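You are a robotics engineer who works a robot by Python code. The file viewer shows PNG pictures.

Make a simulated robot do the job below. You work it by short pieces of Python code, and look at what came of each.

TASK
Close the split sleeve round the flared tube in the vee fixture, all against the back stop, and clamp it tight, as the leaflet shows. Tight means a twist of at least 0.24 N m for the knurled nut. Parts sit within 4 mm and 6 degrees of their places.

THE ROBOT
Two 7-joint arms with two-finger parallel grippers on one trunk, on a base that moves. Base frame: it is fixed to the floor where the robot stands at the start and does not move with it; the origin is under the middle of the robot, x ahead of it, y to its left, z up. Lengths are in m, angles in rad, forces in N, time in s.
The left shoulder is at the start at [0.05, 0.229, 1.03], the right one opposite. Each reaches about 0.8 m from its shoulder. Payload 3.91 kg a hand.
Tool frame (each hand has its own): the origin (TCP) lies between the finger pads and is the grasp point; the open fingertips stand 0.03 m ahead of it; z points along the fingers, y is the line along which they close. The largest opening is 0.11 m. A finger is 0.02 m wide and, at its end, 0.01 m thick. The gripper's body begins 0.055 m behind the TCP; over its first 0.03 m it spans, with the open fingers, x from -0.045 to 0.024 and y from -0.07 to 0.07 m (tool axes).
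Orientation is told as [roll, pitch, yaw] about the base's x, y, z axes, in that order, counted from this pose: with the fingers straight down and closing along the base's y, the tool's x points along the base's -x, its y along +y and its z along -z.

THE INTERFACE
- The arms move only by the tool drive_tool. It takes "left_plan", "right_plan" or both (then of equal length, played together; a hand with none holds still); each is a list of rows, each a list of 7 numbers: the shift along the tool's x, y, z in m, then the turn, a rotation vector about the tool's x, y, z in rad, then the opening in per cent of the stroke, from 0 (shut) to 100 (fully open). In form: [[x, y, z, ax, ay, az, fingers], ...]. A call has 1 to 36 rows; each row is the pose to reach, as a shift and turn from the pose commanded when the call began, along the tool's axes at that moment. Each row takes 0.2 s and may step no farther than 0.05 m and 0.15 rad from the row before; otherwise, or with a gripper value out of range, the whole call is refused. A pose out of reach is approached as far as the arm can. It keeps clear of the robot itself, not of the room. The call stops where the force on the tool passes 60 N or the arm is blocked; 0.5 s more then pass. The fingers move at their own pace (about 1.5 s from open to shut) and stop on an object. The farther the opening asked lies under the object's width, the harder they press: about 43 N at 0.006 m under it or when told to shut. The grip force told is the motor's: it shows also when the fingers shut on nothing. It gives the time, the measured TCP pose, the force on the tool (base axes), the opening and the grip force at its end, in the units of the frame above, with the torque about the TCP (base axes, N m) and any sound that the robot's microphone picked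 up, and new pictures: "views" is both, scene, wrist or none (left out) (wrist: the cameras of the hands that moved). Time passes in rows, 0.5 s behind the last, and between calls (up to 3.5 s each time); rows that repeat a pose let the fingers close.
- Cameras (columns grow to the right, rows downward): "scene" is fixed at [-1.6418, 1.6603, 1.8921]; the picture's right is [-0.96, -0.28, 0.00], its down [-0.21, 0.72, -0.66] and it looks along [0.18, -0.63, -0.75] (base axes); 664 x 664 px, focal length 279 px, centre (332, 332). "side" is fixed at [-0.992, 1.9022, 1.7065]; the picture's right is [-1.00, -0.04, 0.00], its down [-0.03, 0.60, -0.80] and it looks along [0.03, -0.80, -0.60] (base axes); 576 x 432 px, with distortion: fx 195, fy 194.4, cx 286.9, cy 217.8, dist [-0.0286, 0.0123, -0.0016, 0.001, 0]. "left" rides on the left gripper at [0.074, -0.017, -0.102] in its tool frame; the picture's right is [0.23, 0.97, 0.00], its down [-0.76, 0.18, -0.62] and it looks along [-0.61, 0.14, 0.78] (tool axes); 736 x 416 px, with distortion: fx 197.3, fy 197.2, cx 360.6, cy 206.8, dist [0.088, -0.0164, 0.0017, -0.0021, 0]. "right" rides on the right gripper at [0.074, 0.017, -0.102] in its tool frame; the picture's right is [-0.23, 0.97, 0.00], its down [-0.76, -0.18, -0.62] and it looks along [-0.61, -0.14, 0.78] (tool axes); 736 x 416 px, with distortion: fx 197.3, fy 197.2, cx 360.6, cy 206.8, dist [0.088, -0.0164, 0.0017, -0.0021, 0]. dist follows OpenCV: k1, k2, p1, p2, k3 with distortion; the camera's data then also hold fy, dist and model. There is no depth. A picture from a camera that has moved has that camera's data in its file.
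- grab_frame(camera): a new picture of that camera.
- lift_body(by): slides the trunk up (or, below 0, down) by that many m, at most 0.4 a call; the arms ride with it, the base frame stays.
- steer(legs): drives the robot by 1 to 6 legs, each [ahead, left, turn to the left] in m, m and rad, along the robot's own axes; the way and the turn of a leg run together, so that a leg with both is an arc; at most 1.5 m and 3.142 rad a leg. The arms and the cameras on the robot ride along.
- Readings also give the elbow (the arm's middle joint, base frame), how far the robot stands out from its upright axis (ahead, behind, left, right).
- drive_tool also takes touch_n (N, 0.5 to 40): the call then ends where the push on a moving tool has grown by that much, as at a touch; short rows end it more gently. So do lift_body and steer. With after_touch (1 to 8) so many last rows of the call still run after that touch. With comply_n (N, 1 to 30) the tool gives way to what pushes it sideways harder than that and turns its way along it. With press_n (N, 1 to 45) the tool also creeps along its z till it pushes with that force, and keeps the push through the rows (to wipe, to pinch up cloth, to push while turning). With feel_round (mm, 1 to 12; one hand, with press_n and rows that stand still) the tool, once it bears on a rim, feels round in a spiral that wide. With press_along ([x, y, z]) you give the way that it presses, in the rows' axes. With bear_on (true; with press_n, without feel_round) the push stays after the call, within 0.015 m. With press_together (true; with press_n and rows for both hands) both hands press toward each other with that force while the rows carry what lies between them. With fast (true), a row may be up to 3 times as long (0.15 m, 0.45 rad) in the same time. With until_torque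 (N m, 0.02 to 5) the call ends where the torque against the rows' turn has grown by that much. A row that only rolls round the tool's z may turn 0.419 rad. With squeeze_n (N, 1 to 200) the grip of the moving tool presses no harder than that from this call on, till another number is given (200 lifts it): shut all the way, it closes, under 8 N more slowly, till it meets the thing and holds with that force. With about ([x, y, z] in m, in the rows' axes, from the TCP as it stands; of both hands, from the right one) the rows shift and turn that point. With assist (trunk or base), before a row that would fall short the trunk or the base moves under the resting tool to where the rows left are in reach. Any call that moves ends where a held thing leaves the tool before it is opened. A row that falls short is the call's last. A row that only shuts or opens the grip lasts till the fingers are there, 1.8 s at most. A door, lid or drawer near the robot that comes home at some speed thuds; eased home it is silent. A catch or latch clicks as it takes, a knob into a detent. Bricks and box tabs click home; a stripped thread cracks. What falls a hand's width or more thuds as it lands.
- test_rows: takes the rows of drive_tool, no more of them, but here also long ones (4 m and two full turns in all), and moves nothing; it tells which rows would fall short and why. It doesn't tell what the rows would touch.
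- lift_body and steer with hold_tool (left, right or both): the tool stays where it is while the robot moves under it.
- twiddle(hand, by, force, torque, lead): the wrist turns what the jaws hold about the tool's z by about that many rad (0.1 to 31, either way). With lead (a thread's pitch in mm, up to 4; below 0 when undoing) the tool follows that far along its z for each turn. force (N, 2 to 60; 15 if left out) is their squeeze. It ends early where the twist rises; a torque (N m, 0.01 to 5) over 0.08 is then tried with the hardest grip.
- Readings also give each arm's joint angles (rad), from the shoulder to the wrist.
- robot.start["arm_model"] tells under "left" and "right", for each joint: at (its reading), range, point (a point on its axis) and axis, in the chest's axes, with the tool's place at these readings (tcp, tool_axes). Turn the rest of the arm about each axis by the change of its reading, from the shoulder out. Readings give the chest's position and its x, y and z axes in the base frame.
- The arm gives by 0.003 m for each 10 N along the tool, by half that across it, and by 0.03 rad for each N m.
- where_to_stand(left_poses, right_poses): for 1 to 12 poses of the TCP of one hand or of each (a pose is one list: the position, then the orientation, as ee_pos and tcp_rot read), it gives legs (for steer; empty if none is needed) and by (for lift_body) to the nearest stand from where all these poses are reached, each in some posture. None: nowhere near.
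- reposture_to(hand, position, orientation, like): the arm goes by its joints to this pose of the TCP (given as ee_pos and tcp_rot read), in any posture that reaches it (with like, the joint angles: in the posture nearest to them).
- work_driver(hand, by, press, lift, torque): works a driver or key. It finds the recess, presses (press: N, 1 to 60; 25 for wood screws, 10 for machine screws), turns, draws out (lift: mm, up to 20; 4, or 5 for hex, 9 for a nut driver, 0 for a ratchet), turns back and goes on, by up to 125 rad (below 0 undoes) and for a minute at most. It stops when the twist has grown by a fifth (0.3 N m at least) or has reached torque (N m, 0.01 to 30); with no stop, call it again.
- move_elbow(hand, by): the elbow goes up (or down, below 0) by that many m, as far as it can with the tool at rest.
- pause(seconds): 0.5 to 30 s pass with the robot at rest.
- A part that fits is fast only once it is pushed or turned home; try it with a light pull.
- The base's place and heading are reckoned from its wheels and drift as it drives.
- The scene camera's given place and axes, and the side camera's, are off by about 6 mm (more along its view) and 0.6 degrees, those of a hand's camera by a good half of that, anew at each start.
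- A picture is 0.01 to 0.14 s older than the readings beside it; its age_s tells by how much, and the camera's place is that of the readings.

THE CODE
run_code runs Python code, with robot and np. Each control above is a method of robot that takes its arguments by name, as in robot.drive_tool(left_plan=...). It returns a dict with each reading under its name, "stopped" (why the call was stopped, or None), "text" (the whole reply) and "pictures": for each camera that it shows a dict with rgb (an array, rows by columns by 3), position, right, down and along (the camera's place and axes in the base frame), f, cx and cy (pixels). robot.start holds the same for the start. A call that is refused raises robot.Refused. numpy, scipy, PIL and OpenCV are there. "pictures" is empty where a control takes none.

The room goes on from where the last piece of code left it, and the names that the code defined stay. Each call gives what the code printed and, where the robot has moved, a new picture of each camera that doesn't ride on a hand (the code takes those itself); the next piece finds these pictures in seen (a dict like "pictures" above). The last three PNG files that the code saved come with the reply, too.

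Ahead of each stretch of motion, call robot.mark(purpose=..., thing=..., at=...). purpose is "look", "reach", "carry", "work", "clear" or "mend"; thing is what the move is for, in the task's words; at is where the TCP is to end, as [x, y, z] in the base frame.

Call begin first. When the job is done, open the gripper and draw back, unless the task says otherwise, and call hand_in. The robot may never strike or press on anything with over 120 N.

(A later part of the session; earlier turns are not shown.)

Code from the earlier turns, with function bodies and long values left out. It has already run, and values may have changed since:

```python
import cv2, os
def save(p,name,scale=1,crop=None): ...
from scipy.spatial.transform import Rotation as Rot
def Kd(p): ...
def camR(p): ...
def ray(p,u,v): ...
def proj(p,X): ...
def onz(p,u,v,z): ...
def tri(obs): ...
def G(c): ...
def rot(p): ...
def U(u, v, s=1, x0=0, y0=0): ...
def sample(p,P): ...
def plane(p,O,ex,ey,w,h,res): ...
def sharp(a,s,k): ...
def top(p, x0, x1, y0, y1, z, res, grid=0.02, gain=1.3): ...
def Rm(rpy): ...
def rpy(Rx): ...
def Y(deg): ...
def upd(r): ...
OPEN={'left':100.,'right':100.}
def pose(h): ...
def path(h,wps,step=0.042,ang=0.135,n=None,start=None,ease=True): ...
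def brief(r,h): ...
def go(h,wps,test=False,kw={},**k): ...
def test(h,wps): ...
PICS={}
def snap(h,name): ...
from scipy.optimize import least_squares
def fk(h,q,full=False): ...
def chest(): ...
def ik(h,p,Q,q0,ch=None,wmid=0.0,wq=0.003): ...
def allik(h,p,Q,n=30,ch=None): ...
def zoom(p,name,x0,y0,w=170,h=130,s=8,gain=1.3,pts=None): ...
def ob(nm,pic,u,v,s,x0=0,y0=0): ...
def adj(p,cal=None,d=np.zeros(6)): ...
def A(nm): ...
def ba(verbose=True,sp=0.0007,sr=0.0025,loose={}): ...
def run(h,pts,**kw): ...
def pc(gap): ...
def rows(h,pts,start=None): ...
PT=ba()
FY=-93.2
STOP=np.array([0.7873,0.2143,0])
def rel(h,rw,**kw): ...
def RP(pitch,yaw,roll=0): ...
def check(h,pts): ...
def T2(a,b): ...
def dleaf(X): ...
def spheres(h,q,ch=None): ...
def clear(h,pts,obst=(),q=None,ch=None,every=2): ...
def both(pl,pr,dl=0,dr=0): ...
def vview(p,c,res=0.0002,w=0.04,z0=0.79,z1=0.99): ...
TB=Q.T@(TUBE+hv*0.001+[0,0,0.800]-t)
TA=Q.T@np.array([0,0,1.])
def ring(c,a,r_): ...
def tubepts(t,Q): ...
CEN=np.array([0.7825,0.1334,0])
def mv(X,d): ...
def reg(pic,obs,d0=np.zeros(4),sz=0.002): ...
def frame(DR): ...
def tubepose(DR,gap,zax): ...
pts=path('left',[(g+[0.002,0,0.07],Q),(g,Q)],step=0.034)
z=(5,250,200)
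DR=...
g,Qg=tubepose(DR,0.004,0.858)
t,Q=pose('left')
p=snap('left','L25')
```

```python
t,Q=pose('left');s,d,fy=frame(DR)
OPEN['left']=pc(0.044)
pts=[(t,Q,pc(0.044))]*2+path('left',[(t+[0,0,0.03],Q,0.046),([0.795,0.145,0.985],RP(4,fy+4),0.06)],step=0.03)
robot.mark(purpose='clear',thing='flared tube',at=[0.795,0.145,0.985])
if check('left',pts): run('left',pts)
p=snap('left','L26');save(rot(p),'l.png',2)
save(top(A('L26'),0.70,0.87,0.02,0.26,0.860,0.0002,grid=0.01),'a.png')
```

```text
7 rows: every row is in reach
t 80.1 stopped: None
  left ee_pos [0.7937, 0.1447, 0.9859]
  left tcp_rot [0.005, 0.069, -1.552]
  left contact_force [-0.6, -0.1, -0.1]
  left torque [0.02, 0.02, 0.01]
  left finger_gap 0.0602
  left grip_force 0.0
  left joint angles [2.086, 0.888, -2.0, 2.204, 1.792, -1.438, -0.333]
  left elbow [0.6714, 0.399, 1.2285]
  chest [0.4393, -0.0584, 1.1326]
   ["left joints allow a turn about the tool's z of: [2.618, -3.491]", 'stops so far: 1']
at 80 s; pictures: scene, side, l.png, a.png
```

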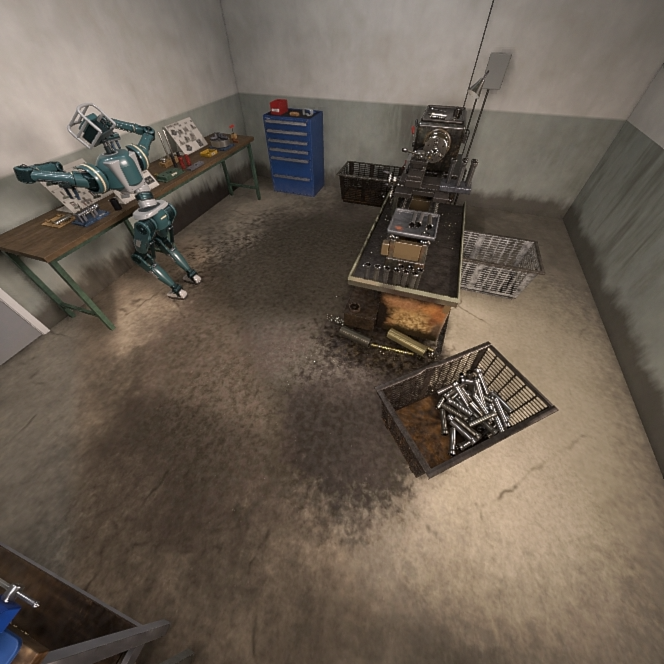

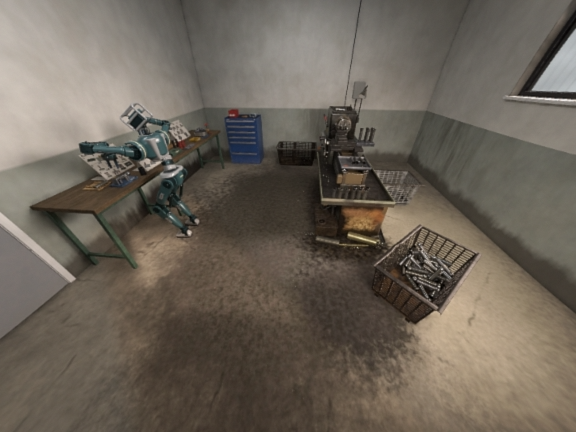

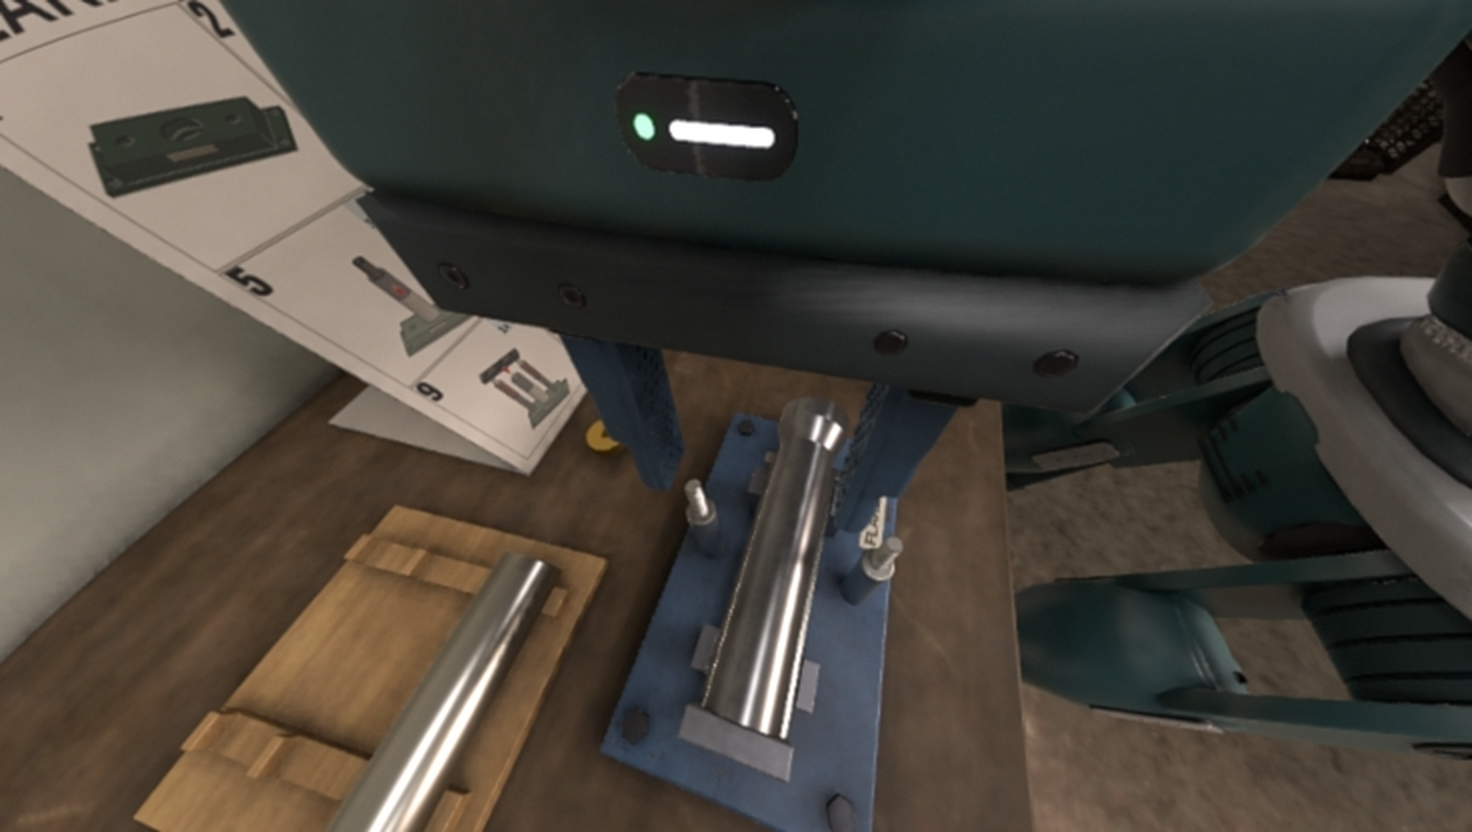

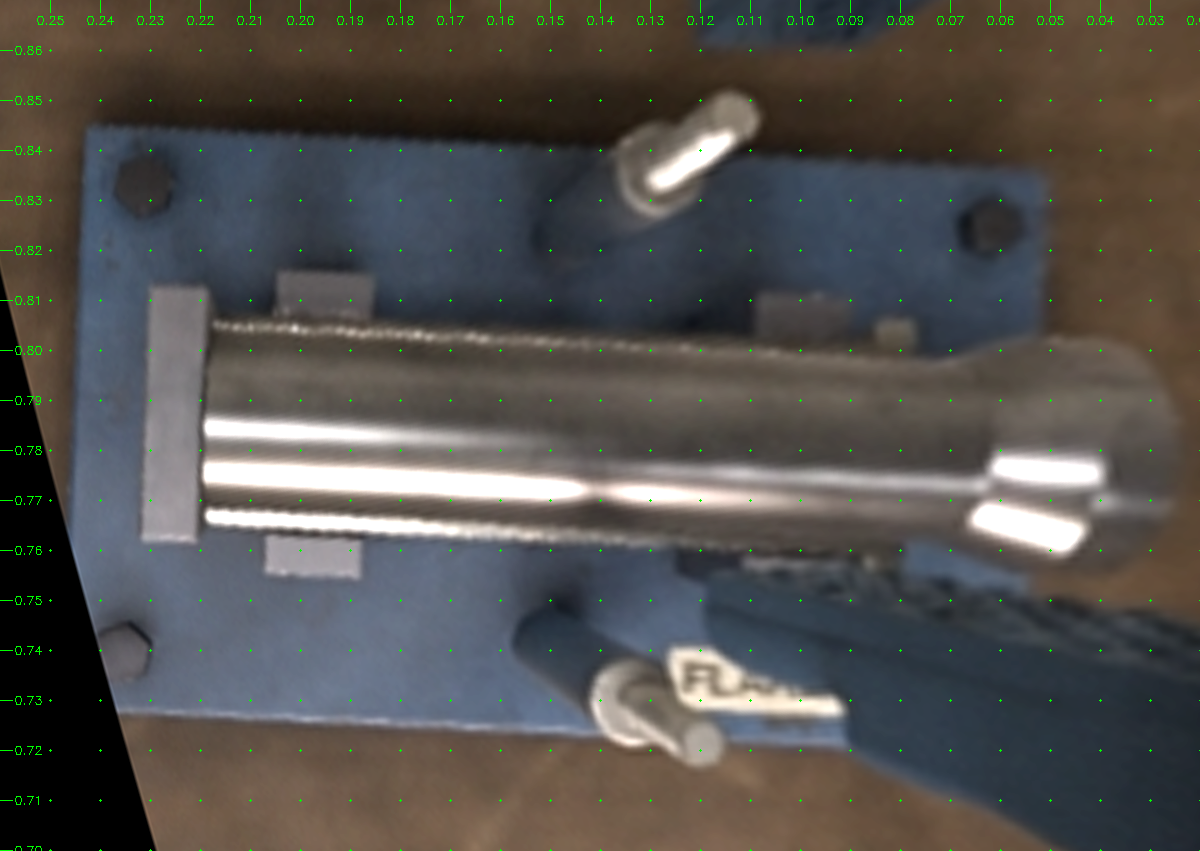

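```python
robot.mark(purpose='reach',thing='upper half of the split sleeve',at=[0.94,0.223,0.845])
pts=path('left',[([0.87,0.20,0.985],Y(0),0.062),([0.925,0.22,0.945],Y(65)),([0.939,0.224,0.895],Y(88.7),0.062)],ang=0.14)
if check('left',pts): run('left',pts)
p=snap('left','L27');save(rot(p),'l.png',2)
save(np.vstack([top(A('L27'),0.89,0.99,0.14,0.34,0.816,0.0002,grid=0.01),top(A('L26'),0.89,0.99,0.14,0.34,0.816,0.0002,grid=0.01)]),'a.png')
```

```text
23 rows: every row is in reach
t 85.0 stopped: None
  left ee_pos [0.9394, 0.2252, 0.8937]
  left tcp_rot [0.006, -0.005, 1.552]
  left contact_force [-0.3, -0.2, 0.2]
  left torque [-0.01, -0.02, 0.0]
  left finger_gap 0.0608
  left grip_force 0.1
  left joint angles [1.857, 0.799, -2.157, 1.576, 1.782, -1.204, 2.22]
  left elbow [0.7083, 0.3826, 1.1874]
  chest [0.439, -0.0592, 1.1361]
   ["left joints allow a turn about the tool's z of: [5.236, -0.873]", 'stops so far: 1']
at 85 s; pictures: scene, side, l.png, a.png
```

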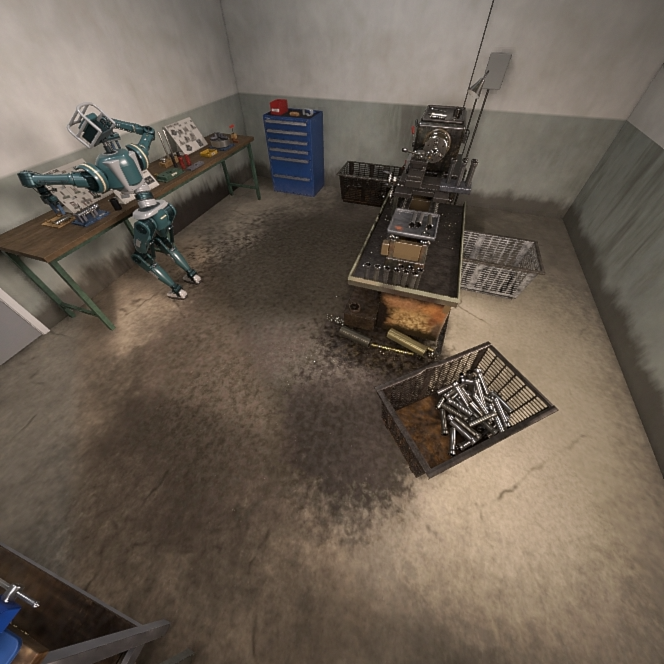

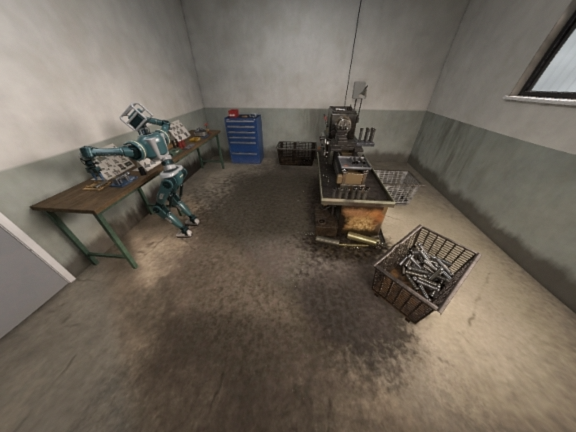

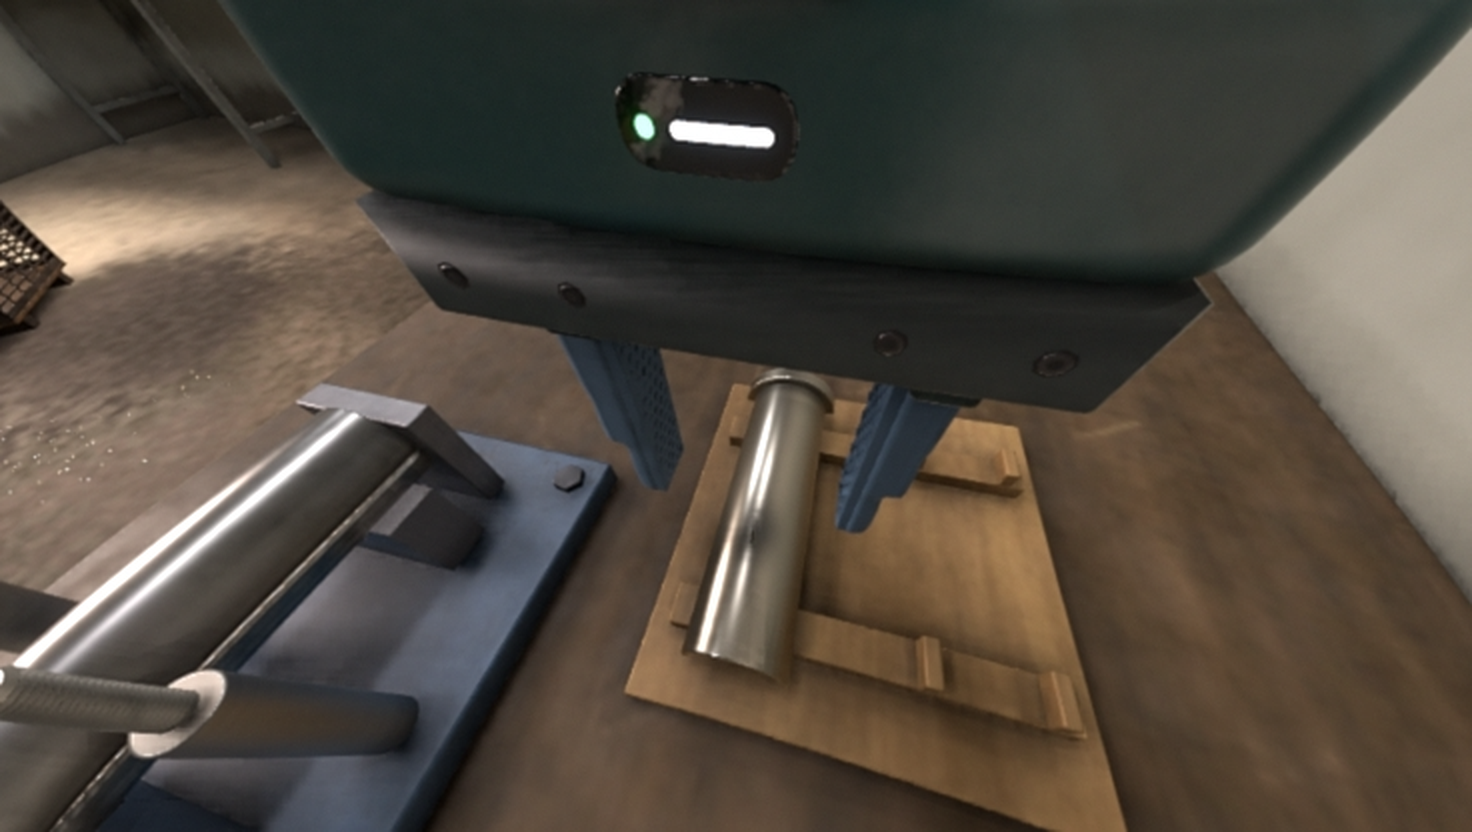

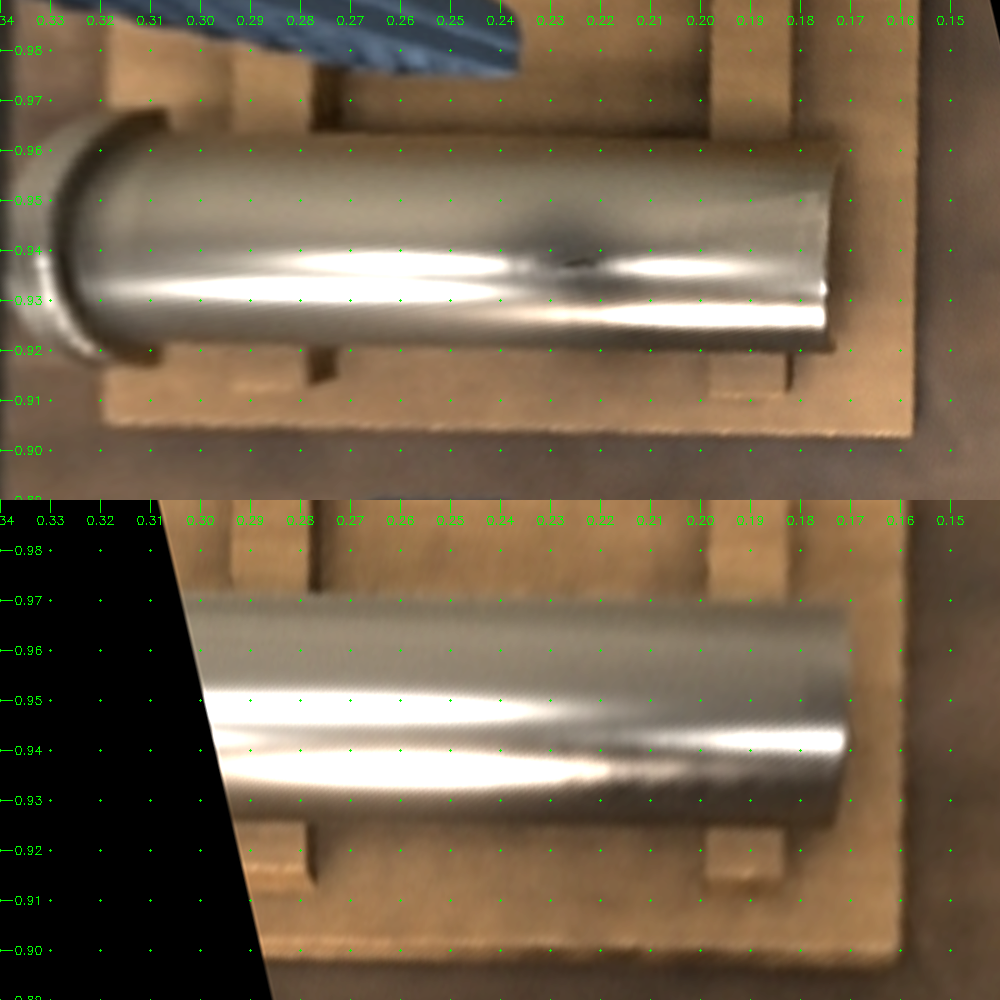

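```python
def tile(items,name,w=70,h=55,s=9):
    ims=[]
    for k,X in items:
        p=A(k);uv=proj(p,X)[0];x0=int(np.clip(735-uv[0]-w/2,0,736-w));y0=int(np.clip(415-uv[1]-h/2,0,416-h))
        a=cv2.resize(rot(p)[y0:y0+h,x0:x0+w],None,fx=s,fy=s,interpolation=cv2.INTER_CUBIC);a=np.clip(255*(a/255.)**(1/1.4),0,255).astype(np.uint8).copy()
        cv2.putText(a,k,(5,20),0,0.6,(0,255,0),1);ims.append(a);print(k,x0,y0)
    while len(ims)%2: ims.append(ims[0]*0)
    save(np.vstack([np.hstack(ims[i:i+2]) for i in range(0,len(ims),2)]),name)
X=np.array([0.942,0.168,0.825])
tile([('L5',X),('L7',X),('L27',X+[0,0.004,0]),('L24',X+[0,0.004,0])],'a.png',w=84,h=60,s=8)
```

```text
L5 174 259
L7 150 210
L27 325 303
L24 155 250
at 85 s; pictures: a.png
```

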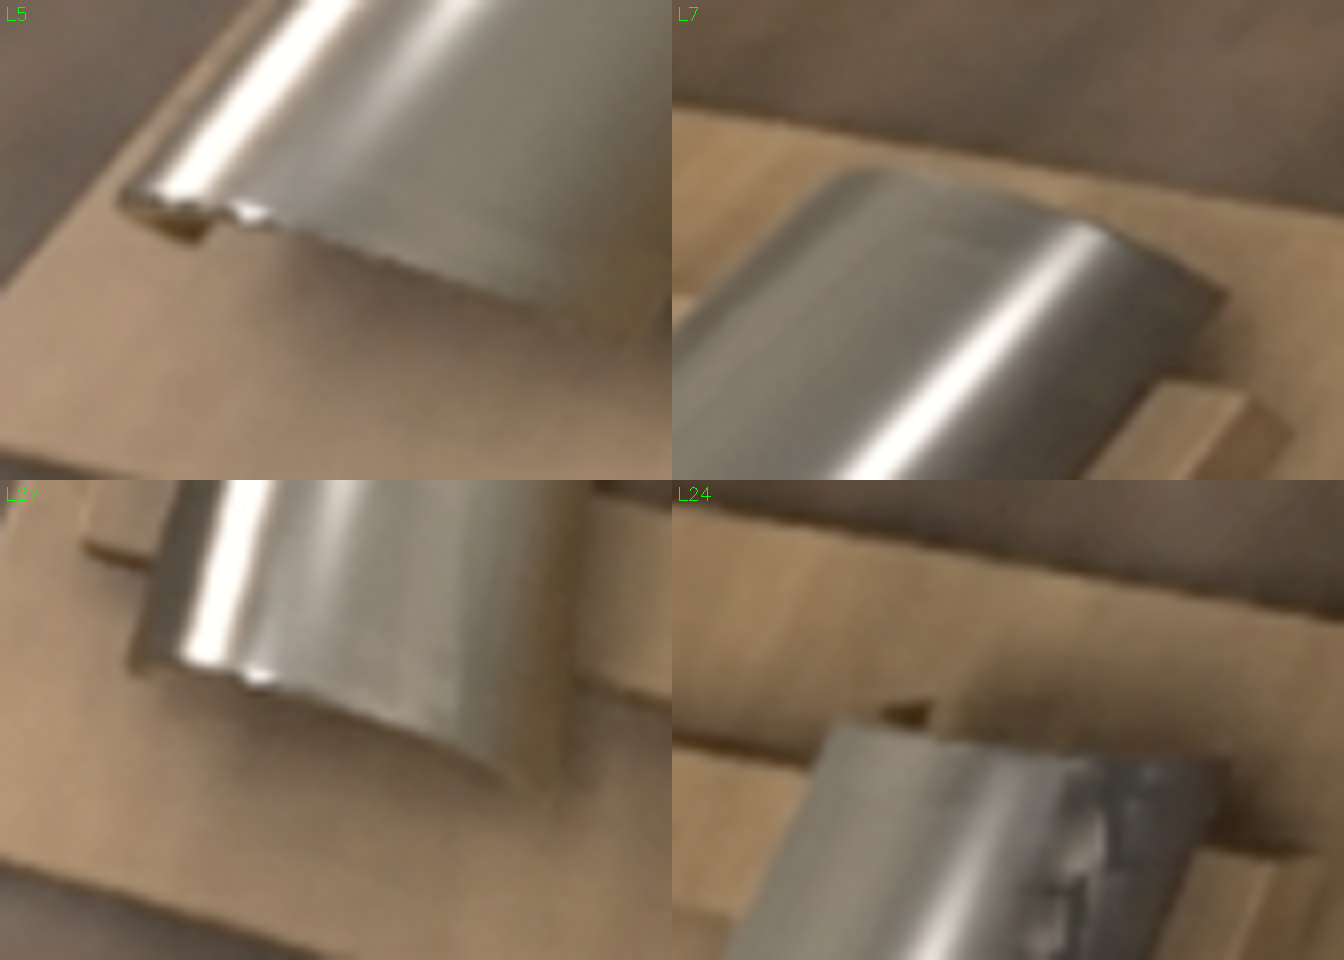

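```python
print('old near corner',tri([(A('L5'),*U(185,247,8,174,259)),(A('L7'),*U(1230-672,295,8,150,210))]))
print('new near corner',tri([(A('L27'),*U(128,675-480,8,325,303)),(A('L24'),*U(1232-672,760-480,8,155,250))]))
print('rail corner',tri([(A('L27'),*U(85,538-480,8,325,303)),(A('L24'),*U(1280-672,858-480,8,155,250))]))
print('rackFR',tri([(A('L27'),*U(625,692,2)),(A('L24'),*U(57,506,5,250,170)),(A('L26'),*U(606,560,2))]))
print('far corner',tri([(A('L27'),*U(555,808-480,8,325,303)),(A('L24'),*U(925-672,698-480,8,155,250))]))
```

```text
old near corner (array([0.9236, 0.1672, 0.8179]), [0.0, 0.0])
new near corner (array([0.9205, 0.1727, 0.8189]), [0.0002, 0.0002])
rail corner (array([0.912 , 0.1828, 0.8167]), [0.0003, 0.0003])
rackFR (array([0.9011, 0.1582, 0.8051]), [0.0008, 0.0019, 0.0025])
far corner (array([0.962 , 0.1716, 0.8175]), [0.0004, 0.0004])
at 85 s; pictures: none, as the robot has not moved
```

```python
g=np.array([0.9415,0.2265,0.8455]);Qg=Y(89.3)
robot.mark(purpose='reach',thing='upper half of the split sleeve',at=g.tolist())
pts=path('left',[(g,Qg,0.056)],step=0.018)
pts+=[(g,Qg,pc(0.056))]+[(g,Qg,pc(0.03))]*2
run('left',pts)
p=snap('left','L28');zoom(A('L28'),'a.png',280,170,200,200,6,gain=1.4)
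```

```text
t 86.7 stopped: None
  left ee_pos [0.941, 0.2253, 0.8466]
  left tcp_rot [-0.004, 0.001, 1.559]
  left contact_force [-0.2, 0.6, 0.8]
  left torque [0.03, 0.02, -0.03]
  left finger_gap 0.0408
  left grip_force 43.2
  left joint angles [1.749, 0.78, -2.162, 1.534, 1.728, -1.11, 2.232]
  left elbow [0.7171, 0.3743, 1.1654]
  chest [0.4388, -0.0592, 1.1361]
   ["left joints allow a turn about the tool's z of: [5.236, -0.873]", 'stops so far: 1']
at 87 s; pictures: scene, side, a.png
```

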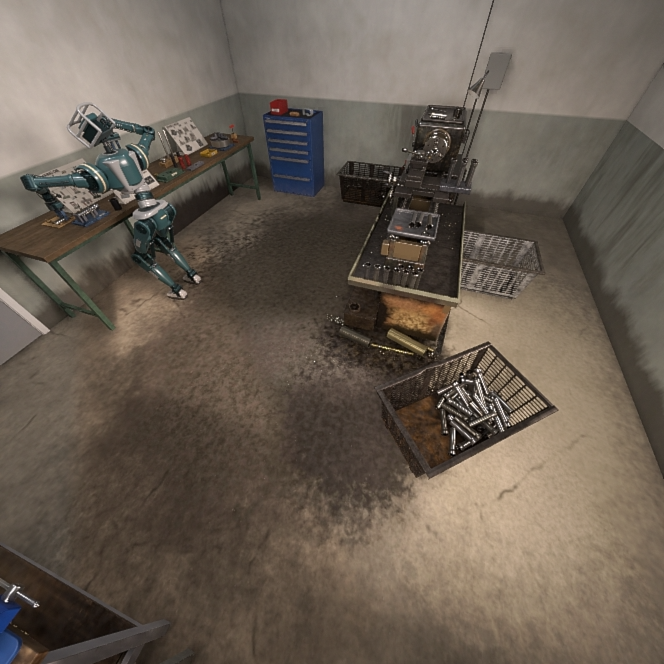

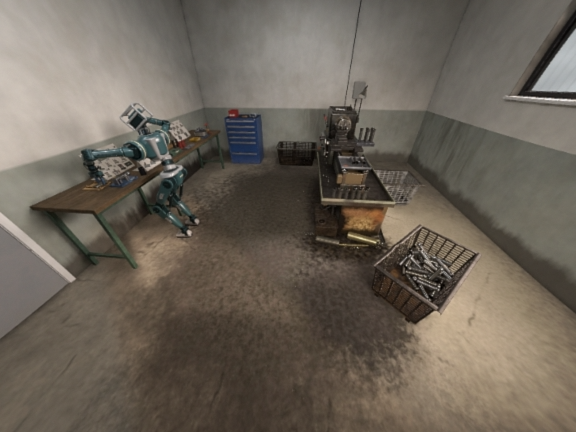

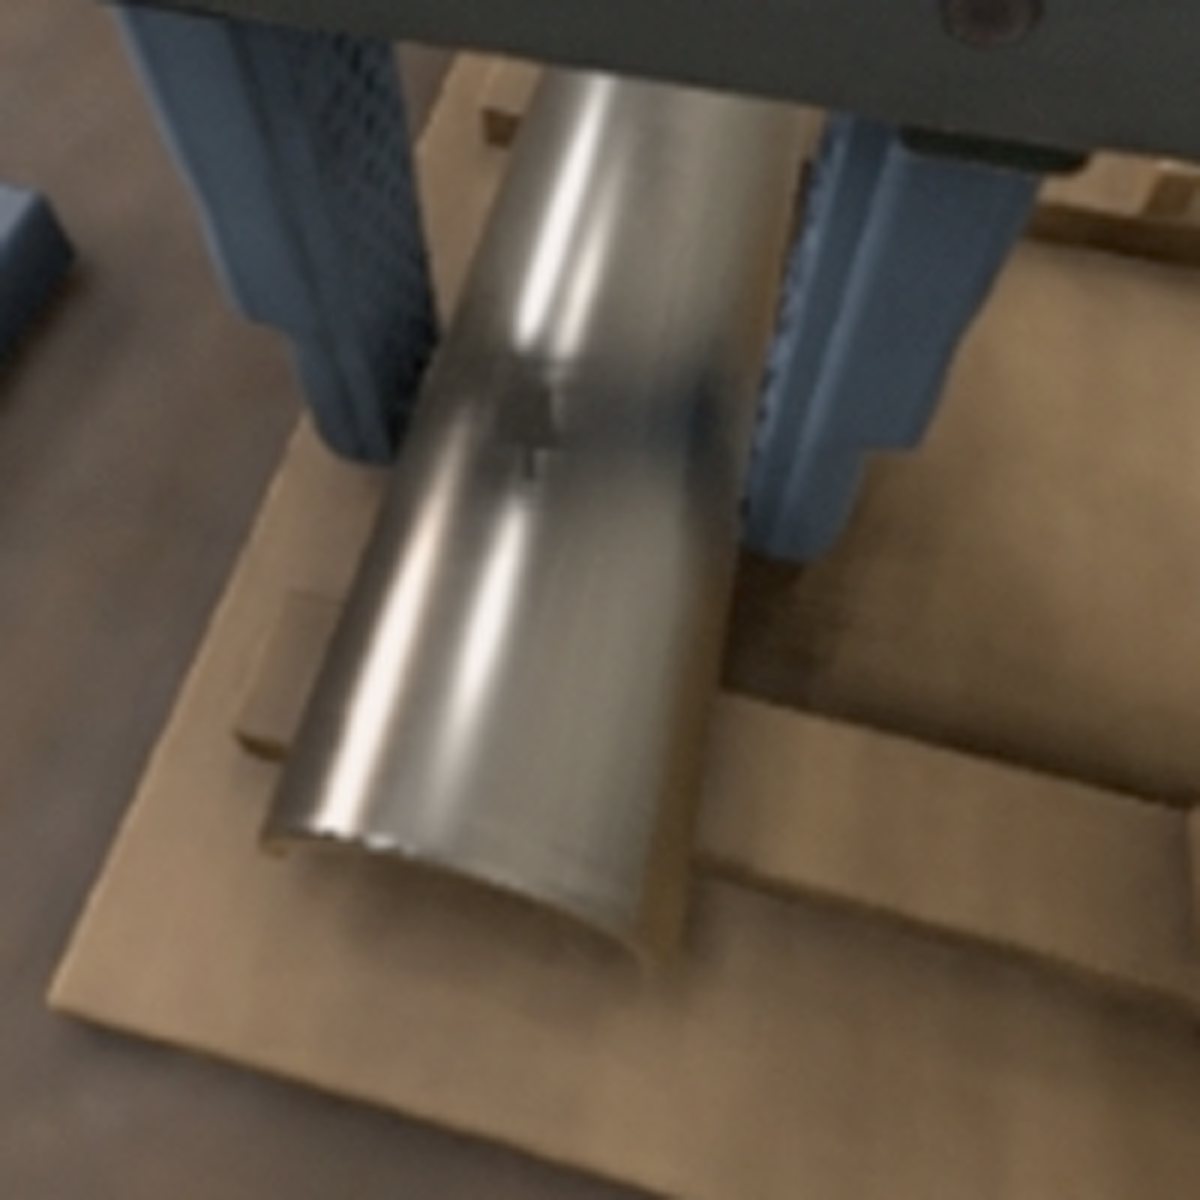

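```python
t,Q=pose('left');p=A('L28')
E=[]
for uv in [(258,852),(684,990)]:
    o,d_=ray(p,*U(*uv,6,280,170));o=Q.T@(o-t);d_=Q.T@d_;E.append(o+d_*(0.0293-o[2])/d_[2])
print(E)
s,d,fy=frame(DR);g=s+d*(0.0535+0.0025)
robot.mark(purpose='carry',thing='upper half of the split sleeve',at=[g[0],g[1],0.89])
pts=path('left',[(t+[0,0,0.05],Q),([0.925,0.222,0.955],Y(65)),([0.875,0.205,0.975],Y(0)),([0.80,0.172,0.972],Y(-72)),(g+[0,0,0.925],Y(fy))])
if check('left',pts): run('left',pts)
p=snap('left','L29');save(rot(p),'l.png',2)
KEYS=['rackFR','nut','boltFL','boltBL','fixFL','fixBL','studF','studB','postF','stopFL','stopFR','stopBL','stopBR','v1FL','v1FR','v1BL','v1BR']
zoom(A('L29'),'a.png',250,200,240,216,5,gain=1.4,pts=mv([PT[k] for k in KEYS],DR))
```

```text
[array([0.0518, 0.0208, 0.0293]), array([ 0.0534, -0.0224,  0.0293])]
25 rows: every row is in reach
t 92.1 stopped: None
  left ee_pos [0.7819, 0.1636, 0.925]
  left tcp_rot [0.0, -0.003, -1.616]
  left contact_force [-0.1, 0.5, -2.6]
  left torque [0.07, -0.03, -0.02]
  left finger_gap 0.0408
  left grip_force 42.6
  left joint angles [1.874, 1.031, -1.997, 2.265, 1.588, -1.344, -0.426]
  left elbow [0.6543, 0.4311, 1.1795]
  chest [0.439, -0.0592, 1.1362]
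   ["left joints allow a turn about the tool's z of: [2.443, -3.316]", 'stops so far: 1']
at 92 s; pictures: scene, side, l.png, a.png
```

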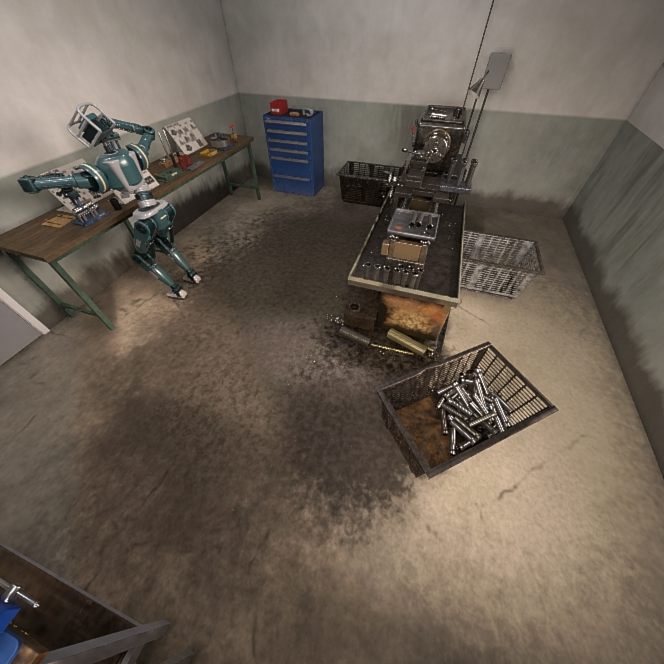

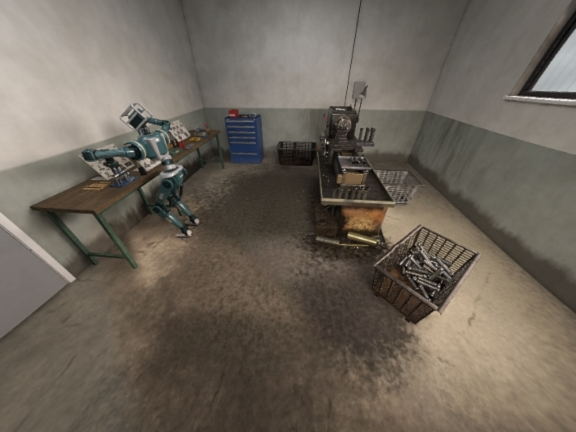

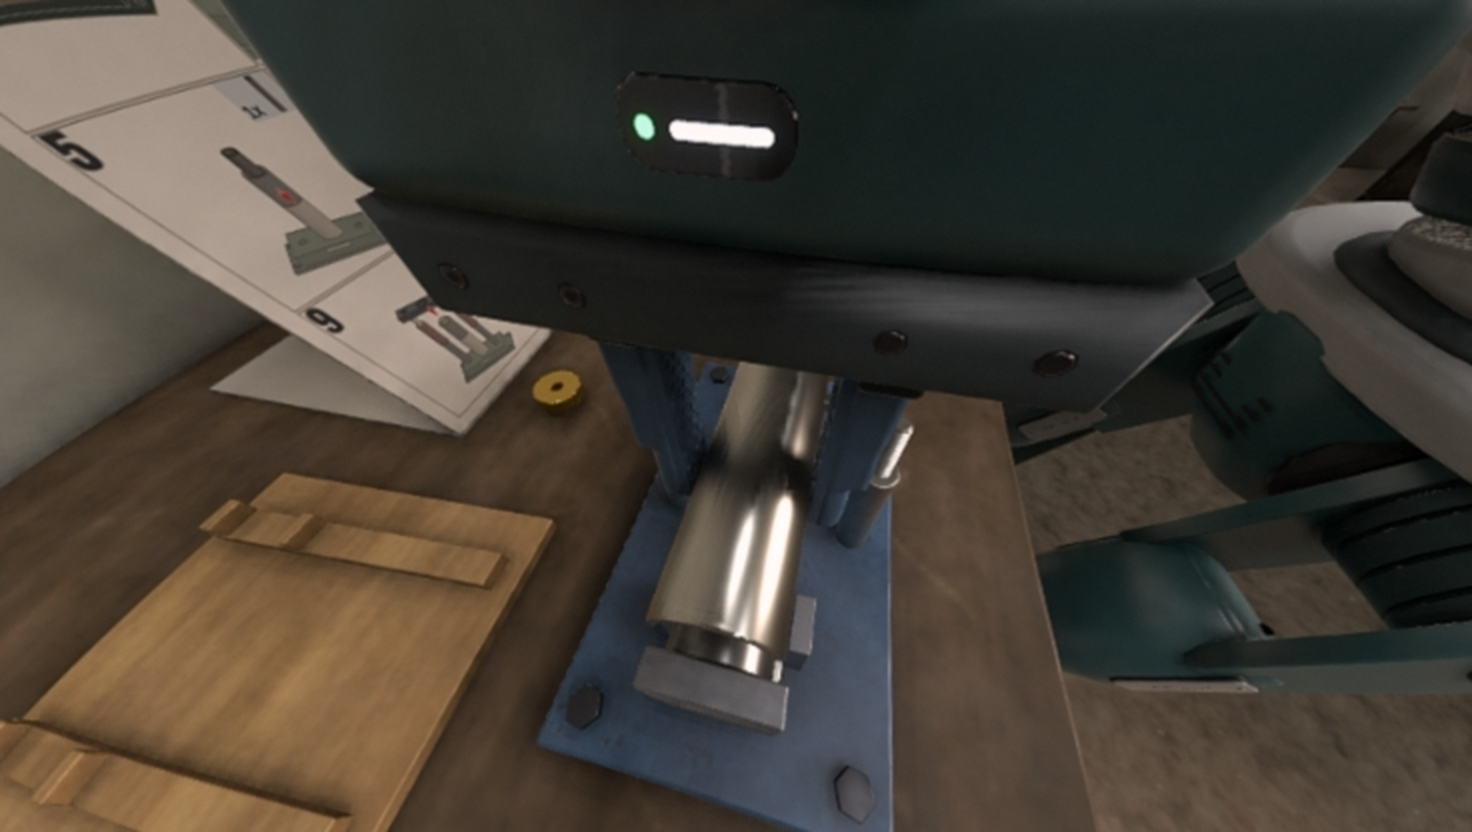

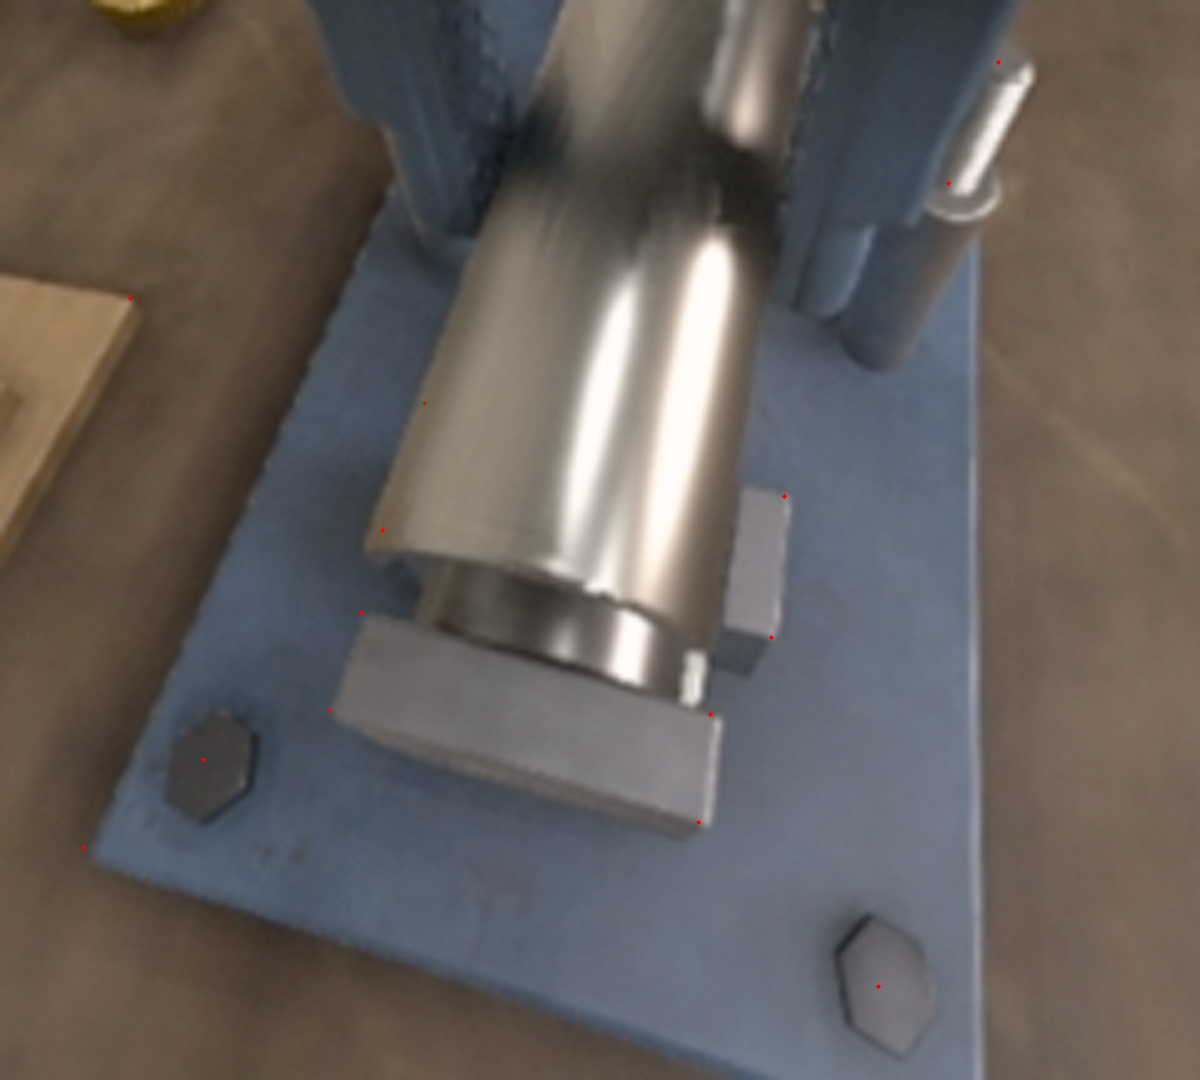

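```python
z=(5,250,200)
DR=reg('L29',dict(rackFR=U(136,300,*z),nut=U(557,386,2),boltFL=U(886,988,*z),boltBL=U(209,767,*z),fixBL=U(88,858,*z),stopFR=U(722,718,*z),stopFL=U(711,826,*z),stopBR=U(369,614,*z),stopBL=U(333,716,*z),v1FL=U(779,637,*z),v1FR=U(792,497,*z)),DR)
s,d,fy=frame(DR);Qg=Y(fy);g=s+d*(0.053+0.0025)+Qg@np.array([0,0.0006,0]);print(g,fy)
go('left',[(g+[0,0,0.908],Qg)],step=0.009)
go('left',[(g+[0,0,0.884],Qg)],step=0.0022,ease=False,kw=dict(touch_n=4))
p=snap('left','L30');zoom(A('L30'),'a.png',250,200,240,216,5,gain=1.4)
```

```text
drift [-0.003   0.004   0.0006  0.0117] res px [0.9 0.3 0.5 0.5 0.9 0.3 0.3 0.5 0.9 0.5 0.1]
[0.7815 0.1629 0.    ] -92.52702471059722
t 93.0 stopped: None
  left ee_pos [0.7801, 0.1638, 0.9084]
  left tcp_rot [0.002, -0.003, -1.616]
  left contact_force [-0.1, 0.3, -3.0]
  left torque [0.02, 0.0, 0.03]
  left finger_gap 0.0408
  left grip_force 43.1
  left joint angles [1.854, 1.018, -2.04, 2.26, 1.541, -1.299, -0.412]
  left elbow [0.6594, 0.425, 1.1768]
  chest [0.4397, -0.0582, 1.1375]
   ["left joints allow a turn about the tool's z of: [2.443, -3.316]", 'stops so far: 1']
t 95.5 stopped: stopped in row 10 (left hand): the force on the tool changed by as much as was asked; the commanded pose now lies on the row's line, as far along as the tool got
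  left ee_pos [0.7801, 0.1618, 0.8912]
  left tcp_rot [0.002, -0.003, -1.614]
  left contact_force [-0.7, 0.8, -2.7]
  left torque [0.05, 0.0, 0.01]
  left finger_gap 0.0408
  left grip_force 42.7
  left joint angles [1.812, 1.007, -2.054, 2.248, 1.496, -1.271, -0.401]
  left elbow [0.6618, 0.4228, 1.1708]
  chest [0.4397, -0.0581, 1.1375]
   ["left joints allow a turn about the tool's z of: [2.618, -3.316]", 'stops so far: 1', "stopped in row 10 (left hand): the force on the tool changed by as much as was asked; the commanded pose now lies on the row's line, as far along as the tool got"]
at 96 s; pictures: scene, side, a.png
```

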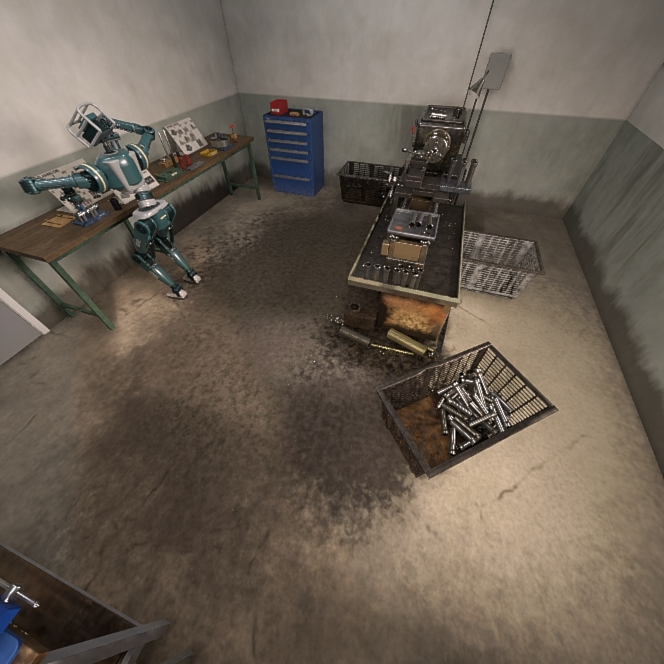

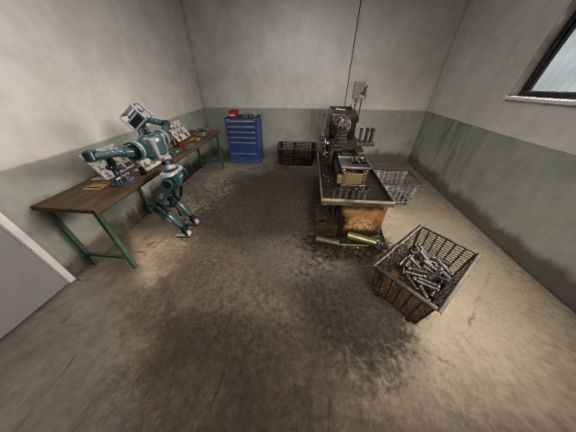

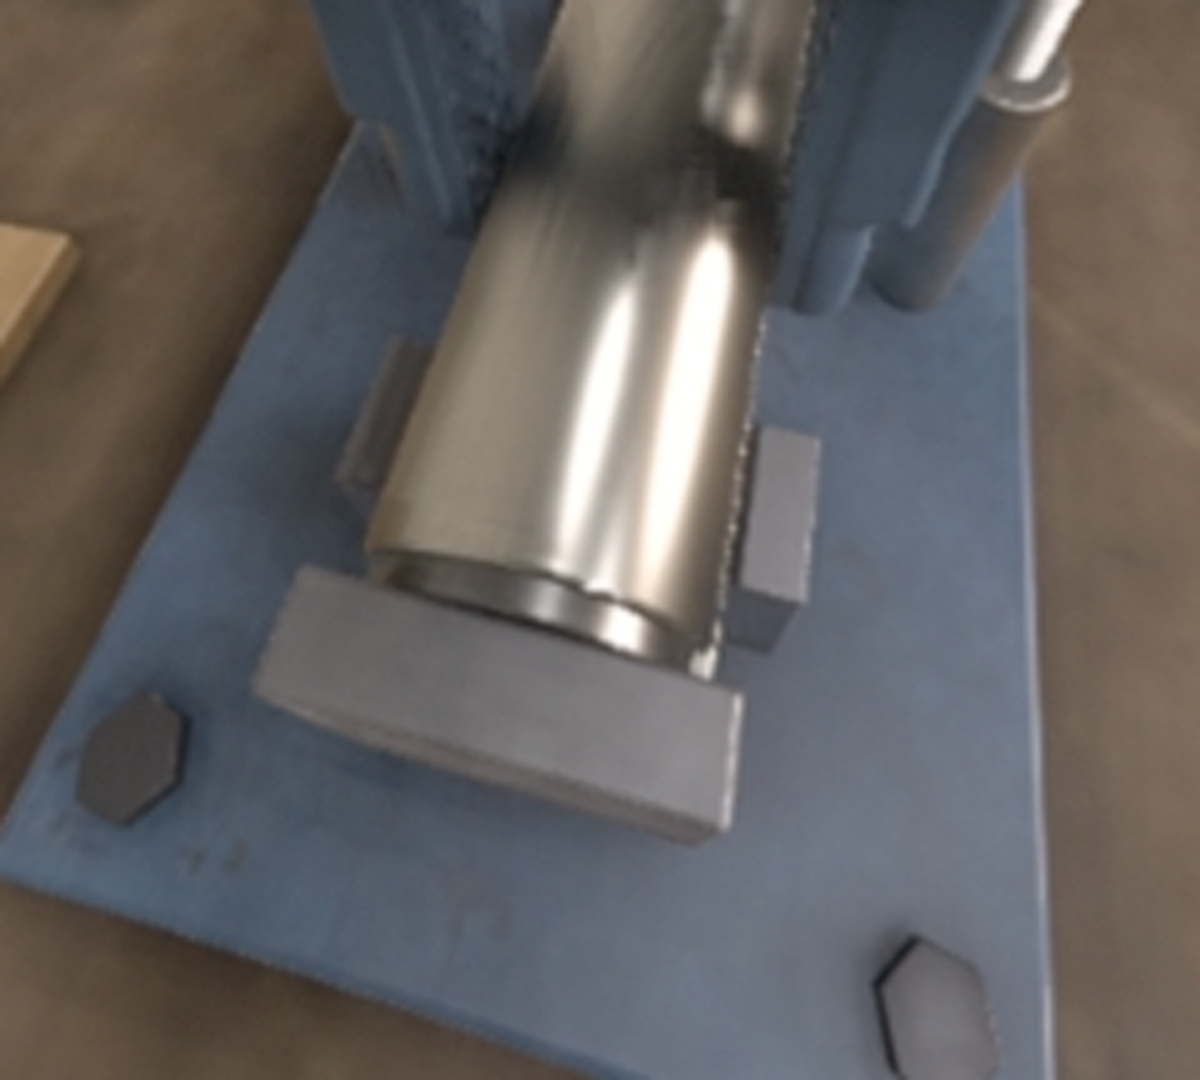

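```python
t,Q=pose('left')
robot.mark(purpose='work',thing='upper half of the split sleeve against the back stop',at=(t-d*0.0045).tolist())
rel('left',[[0.0013*i,0,0,0,0,0,OPEN['left']] for i in range(1,9)],touch_n=4.5)
p=snap('left','L31');zoom(A('L31'),'a.png',250,200,240,216,5,gain=1.4)
```

```text
t 97.2 stopped: stopped in row 6 (left hand): the force on the tool changed by as much as was asked; the commanded pose now lies on the row's line, as far along as the tool got
  left ee_pos [0.7838, 0.1657, 0.8915]
  left tcp_rot [-0.006, -0.001, -1.617]
  left contact_force [-0.3, -0.2, 1.9]
  left torque [0.18, -0.01, -0.02]
  left finger_gap 0.0408
  left grip_force 42.9
  left joint angles [1.81, 1.012, -2.053, 2.241, 1.503, -1.278, -0.417]
  left elbow [0.6612, 0.4274, 1.1692]
  chest [0.4397, -0.0582, 1.1375]
   ["left joints allow a turn about the tool's z of: [2.443, -3.316]", 'stops so far: 1', "stopped in row 6 (left hand): the force on the tool changed by as much as was asked; the commanded pose now lies on the row's line, as far along as the tool got"]
at 97 s; pictures: scene, side, a.png
```

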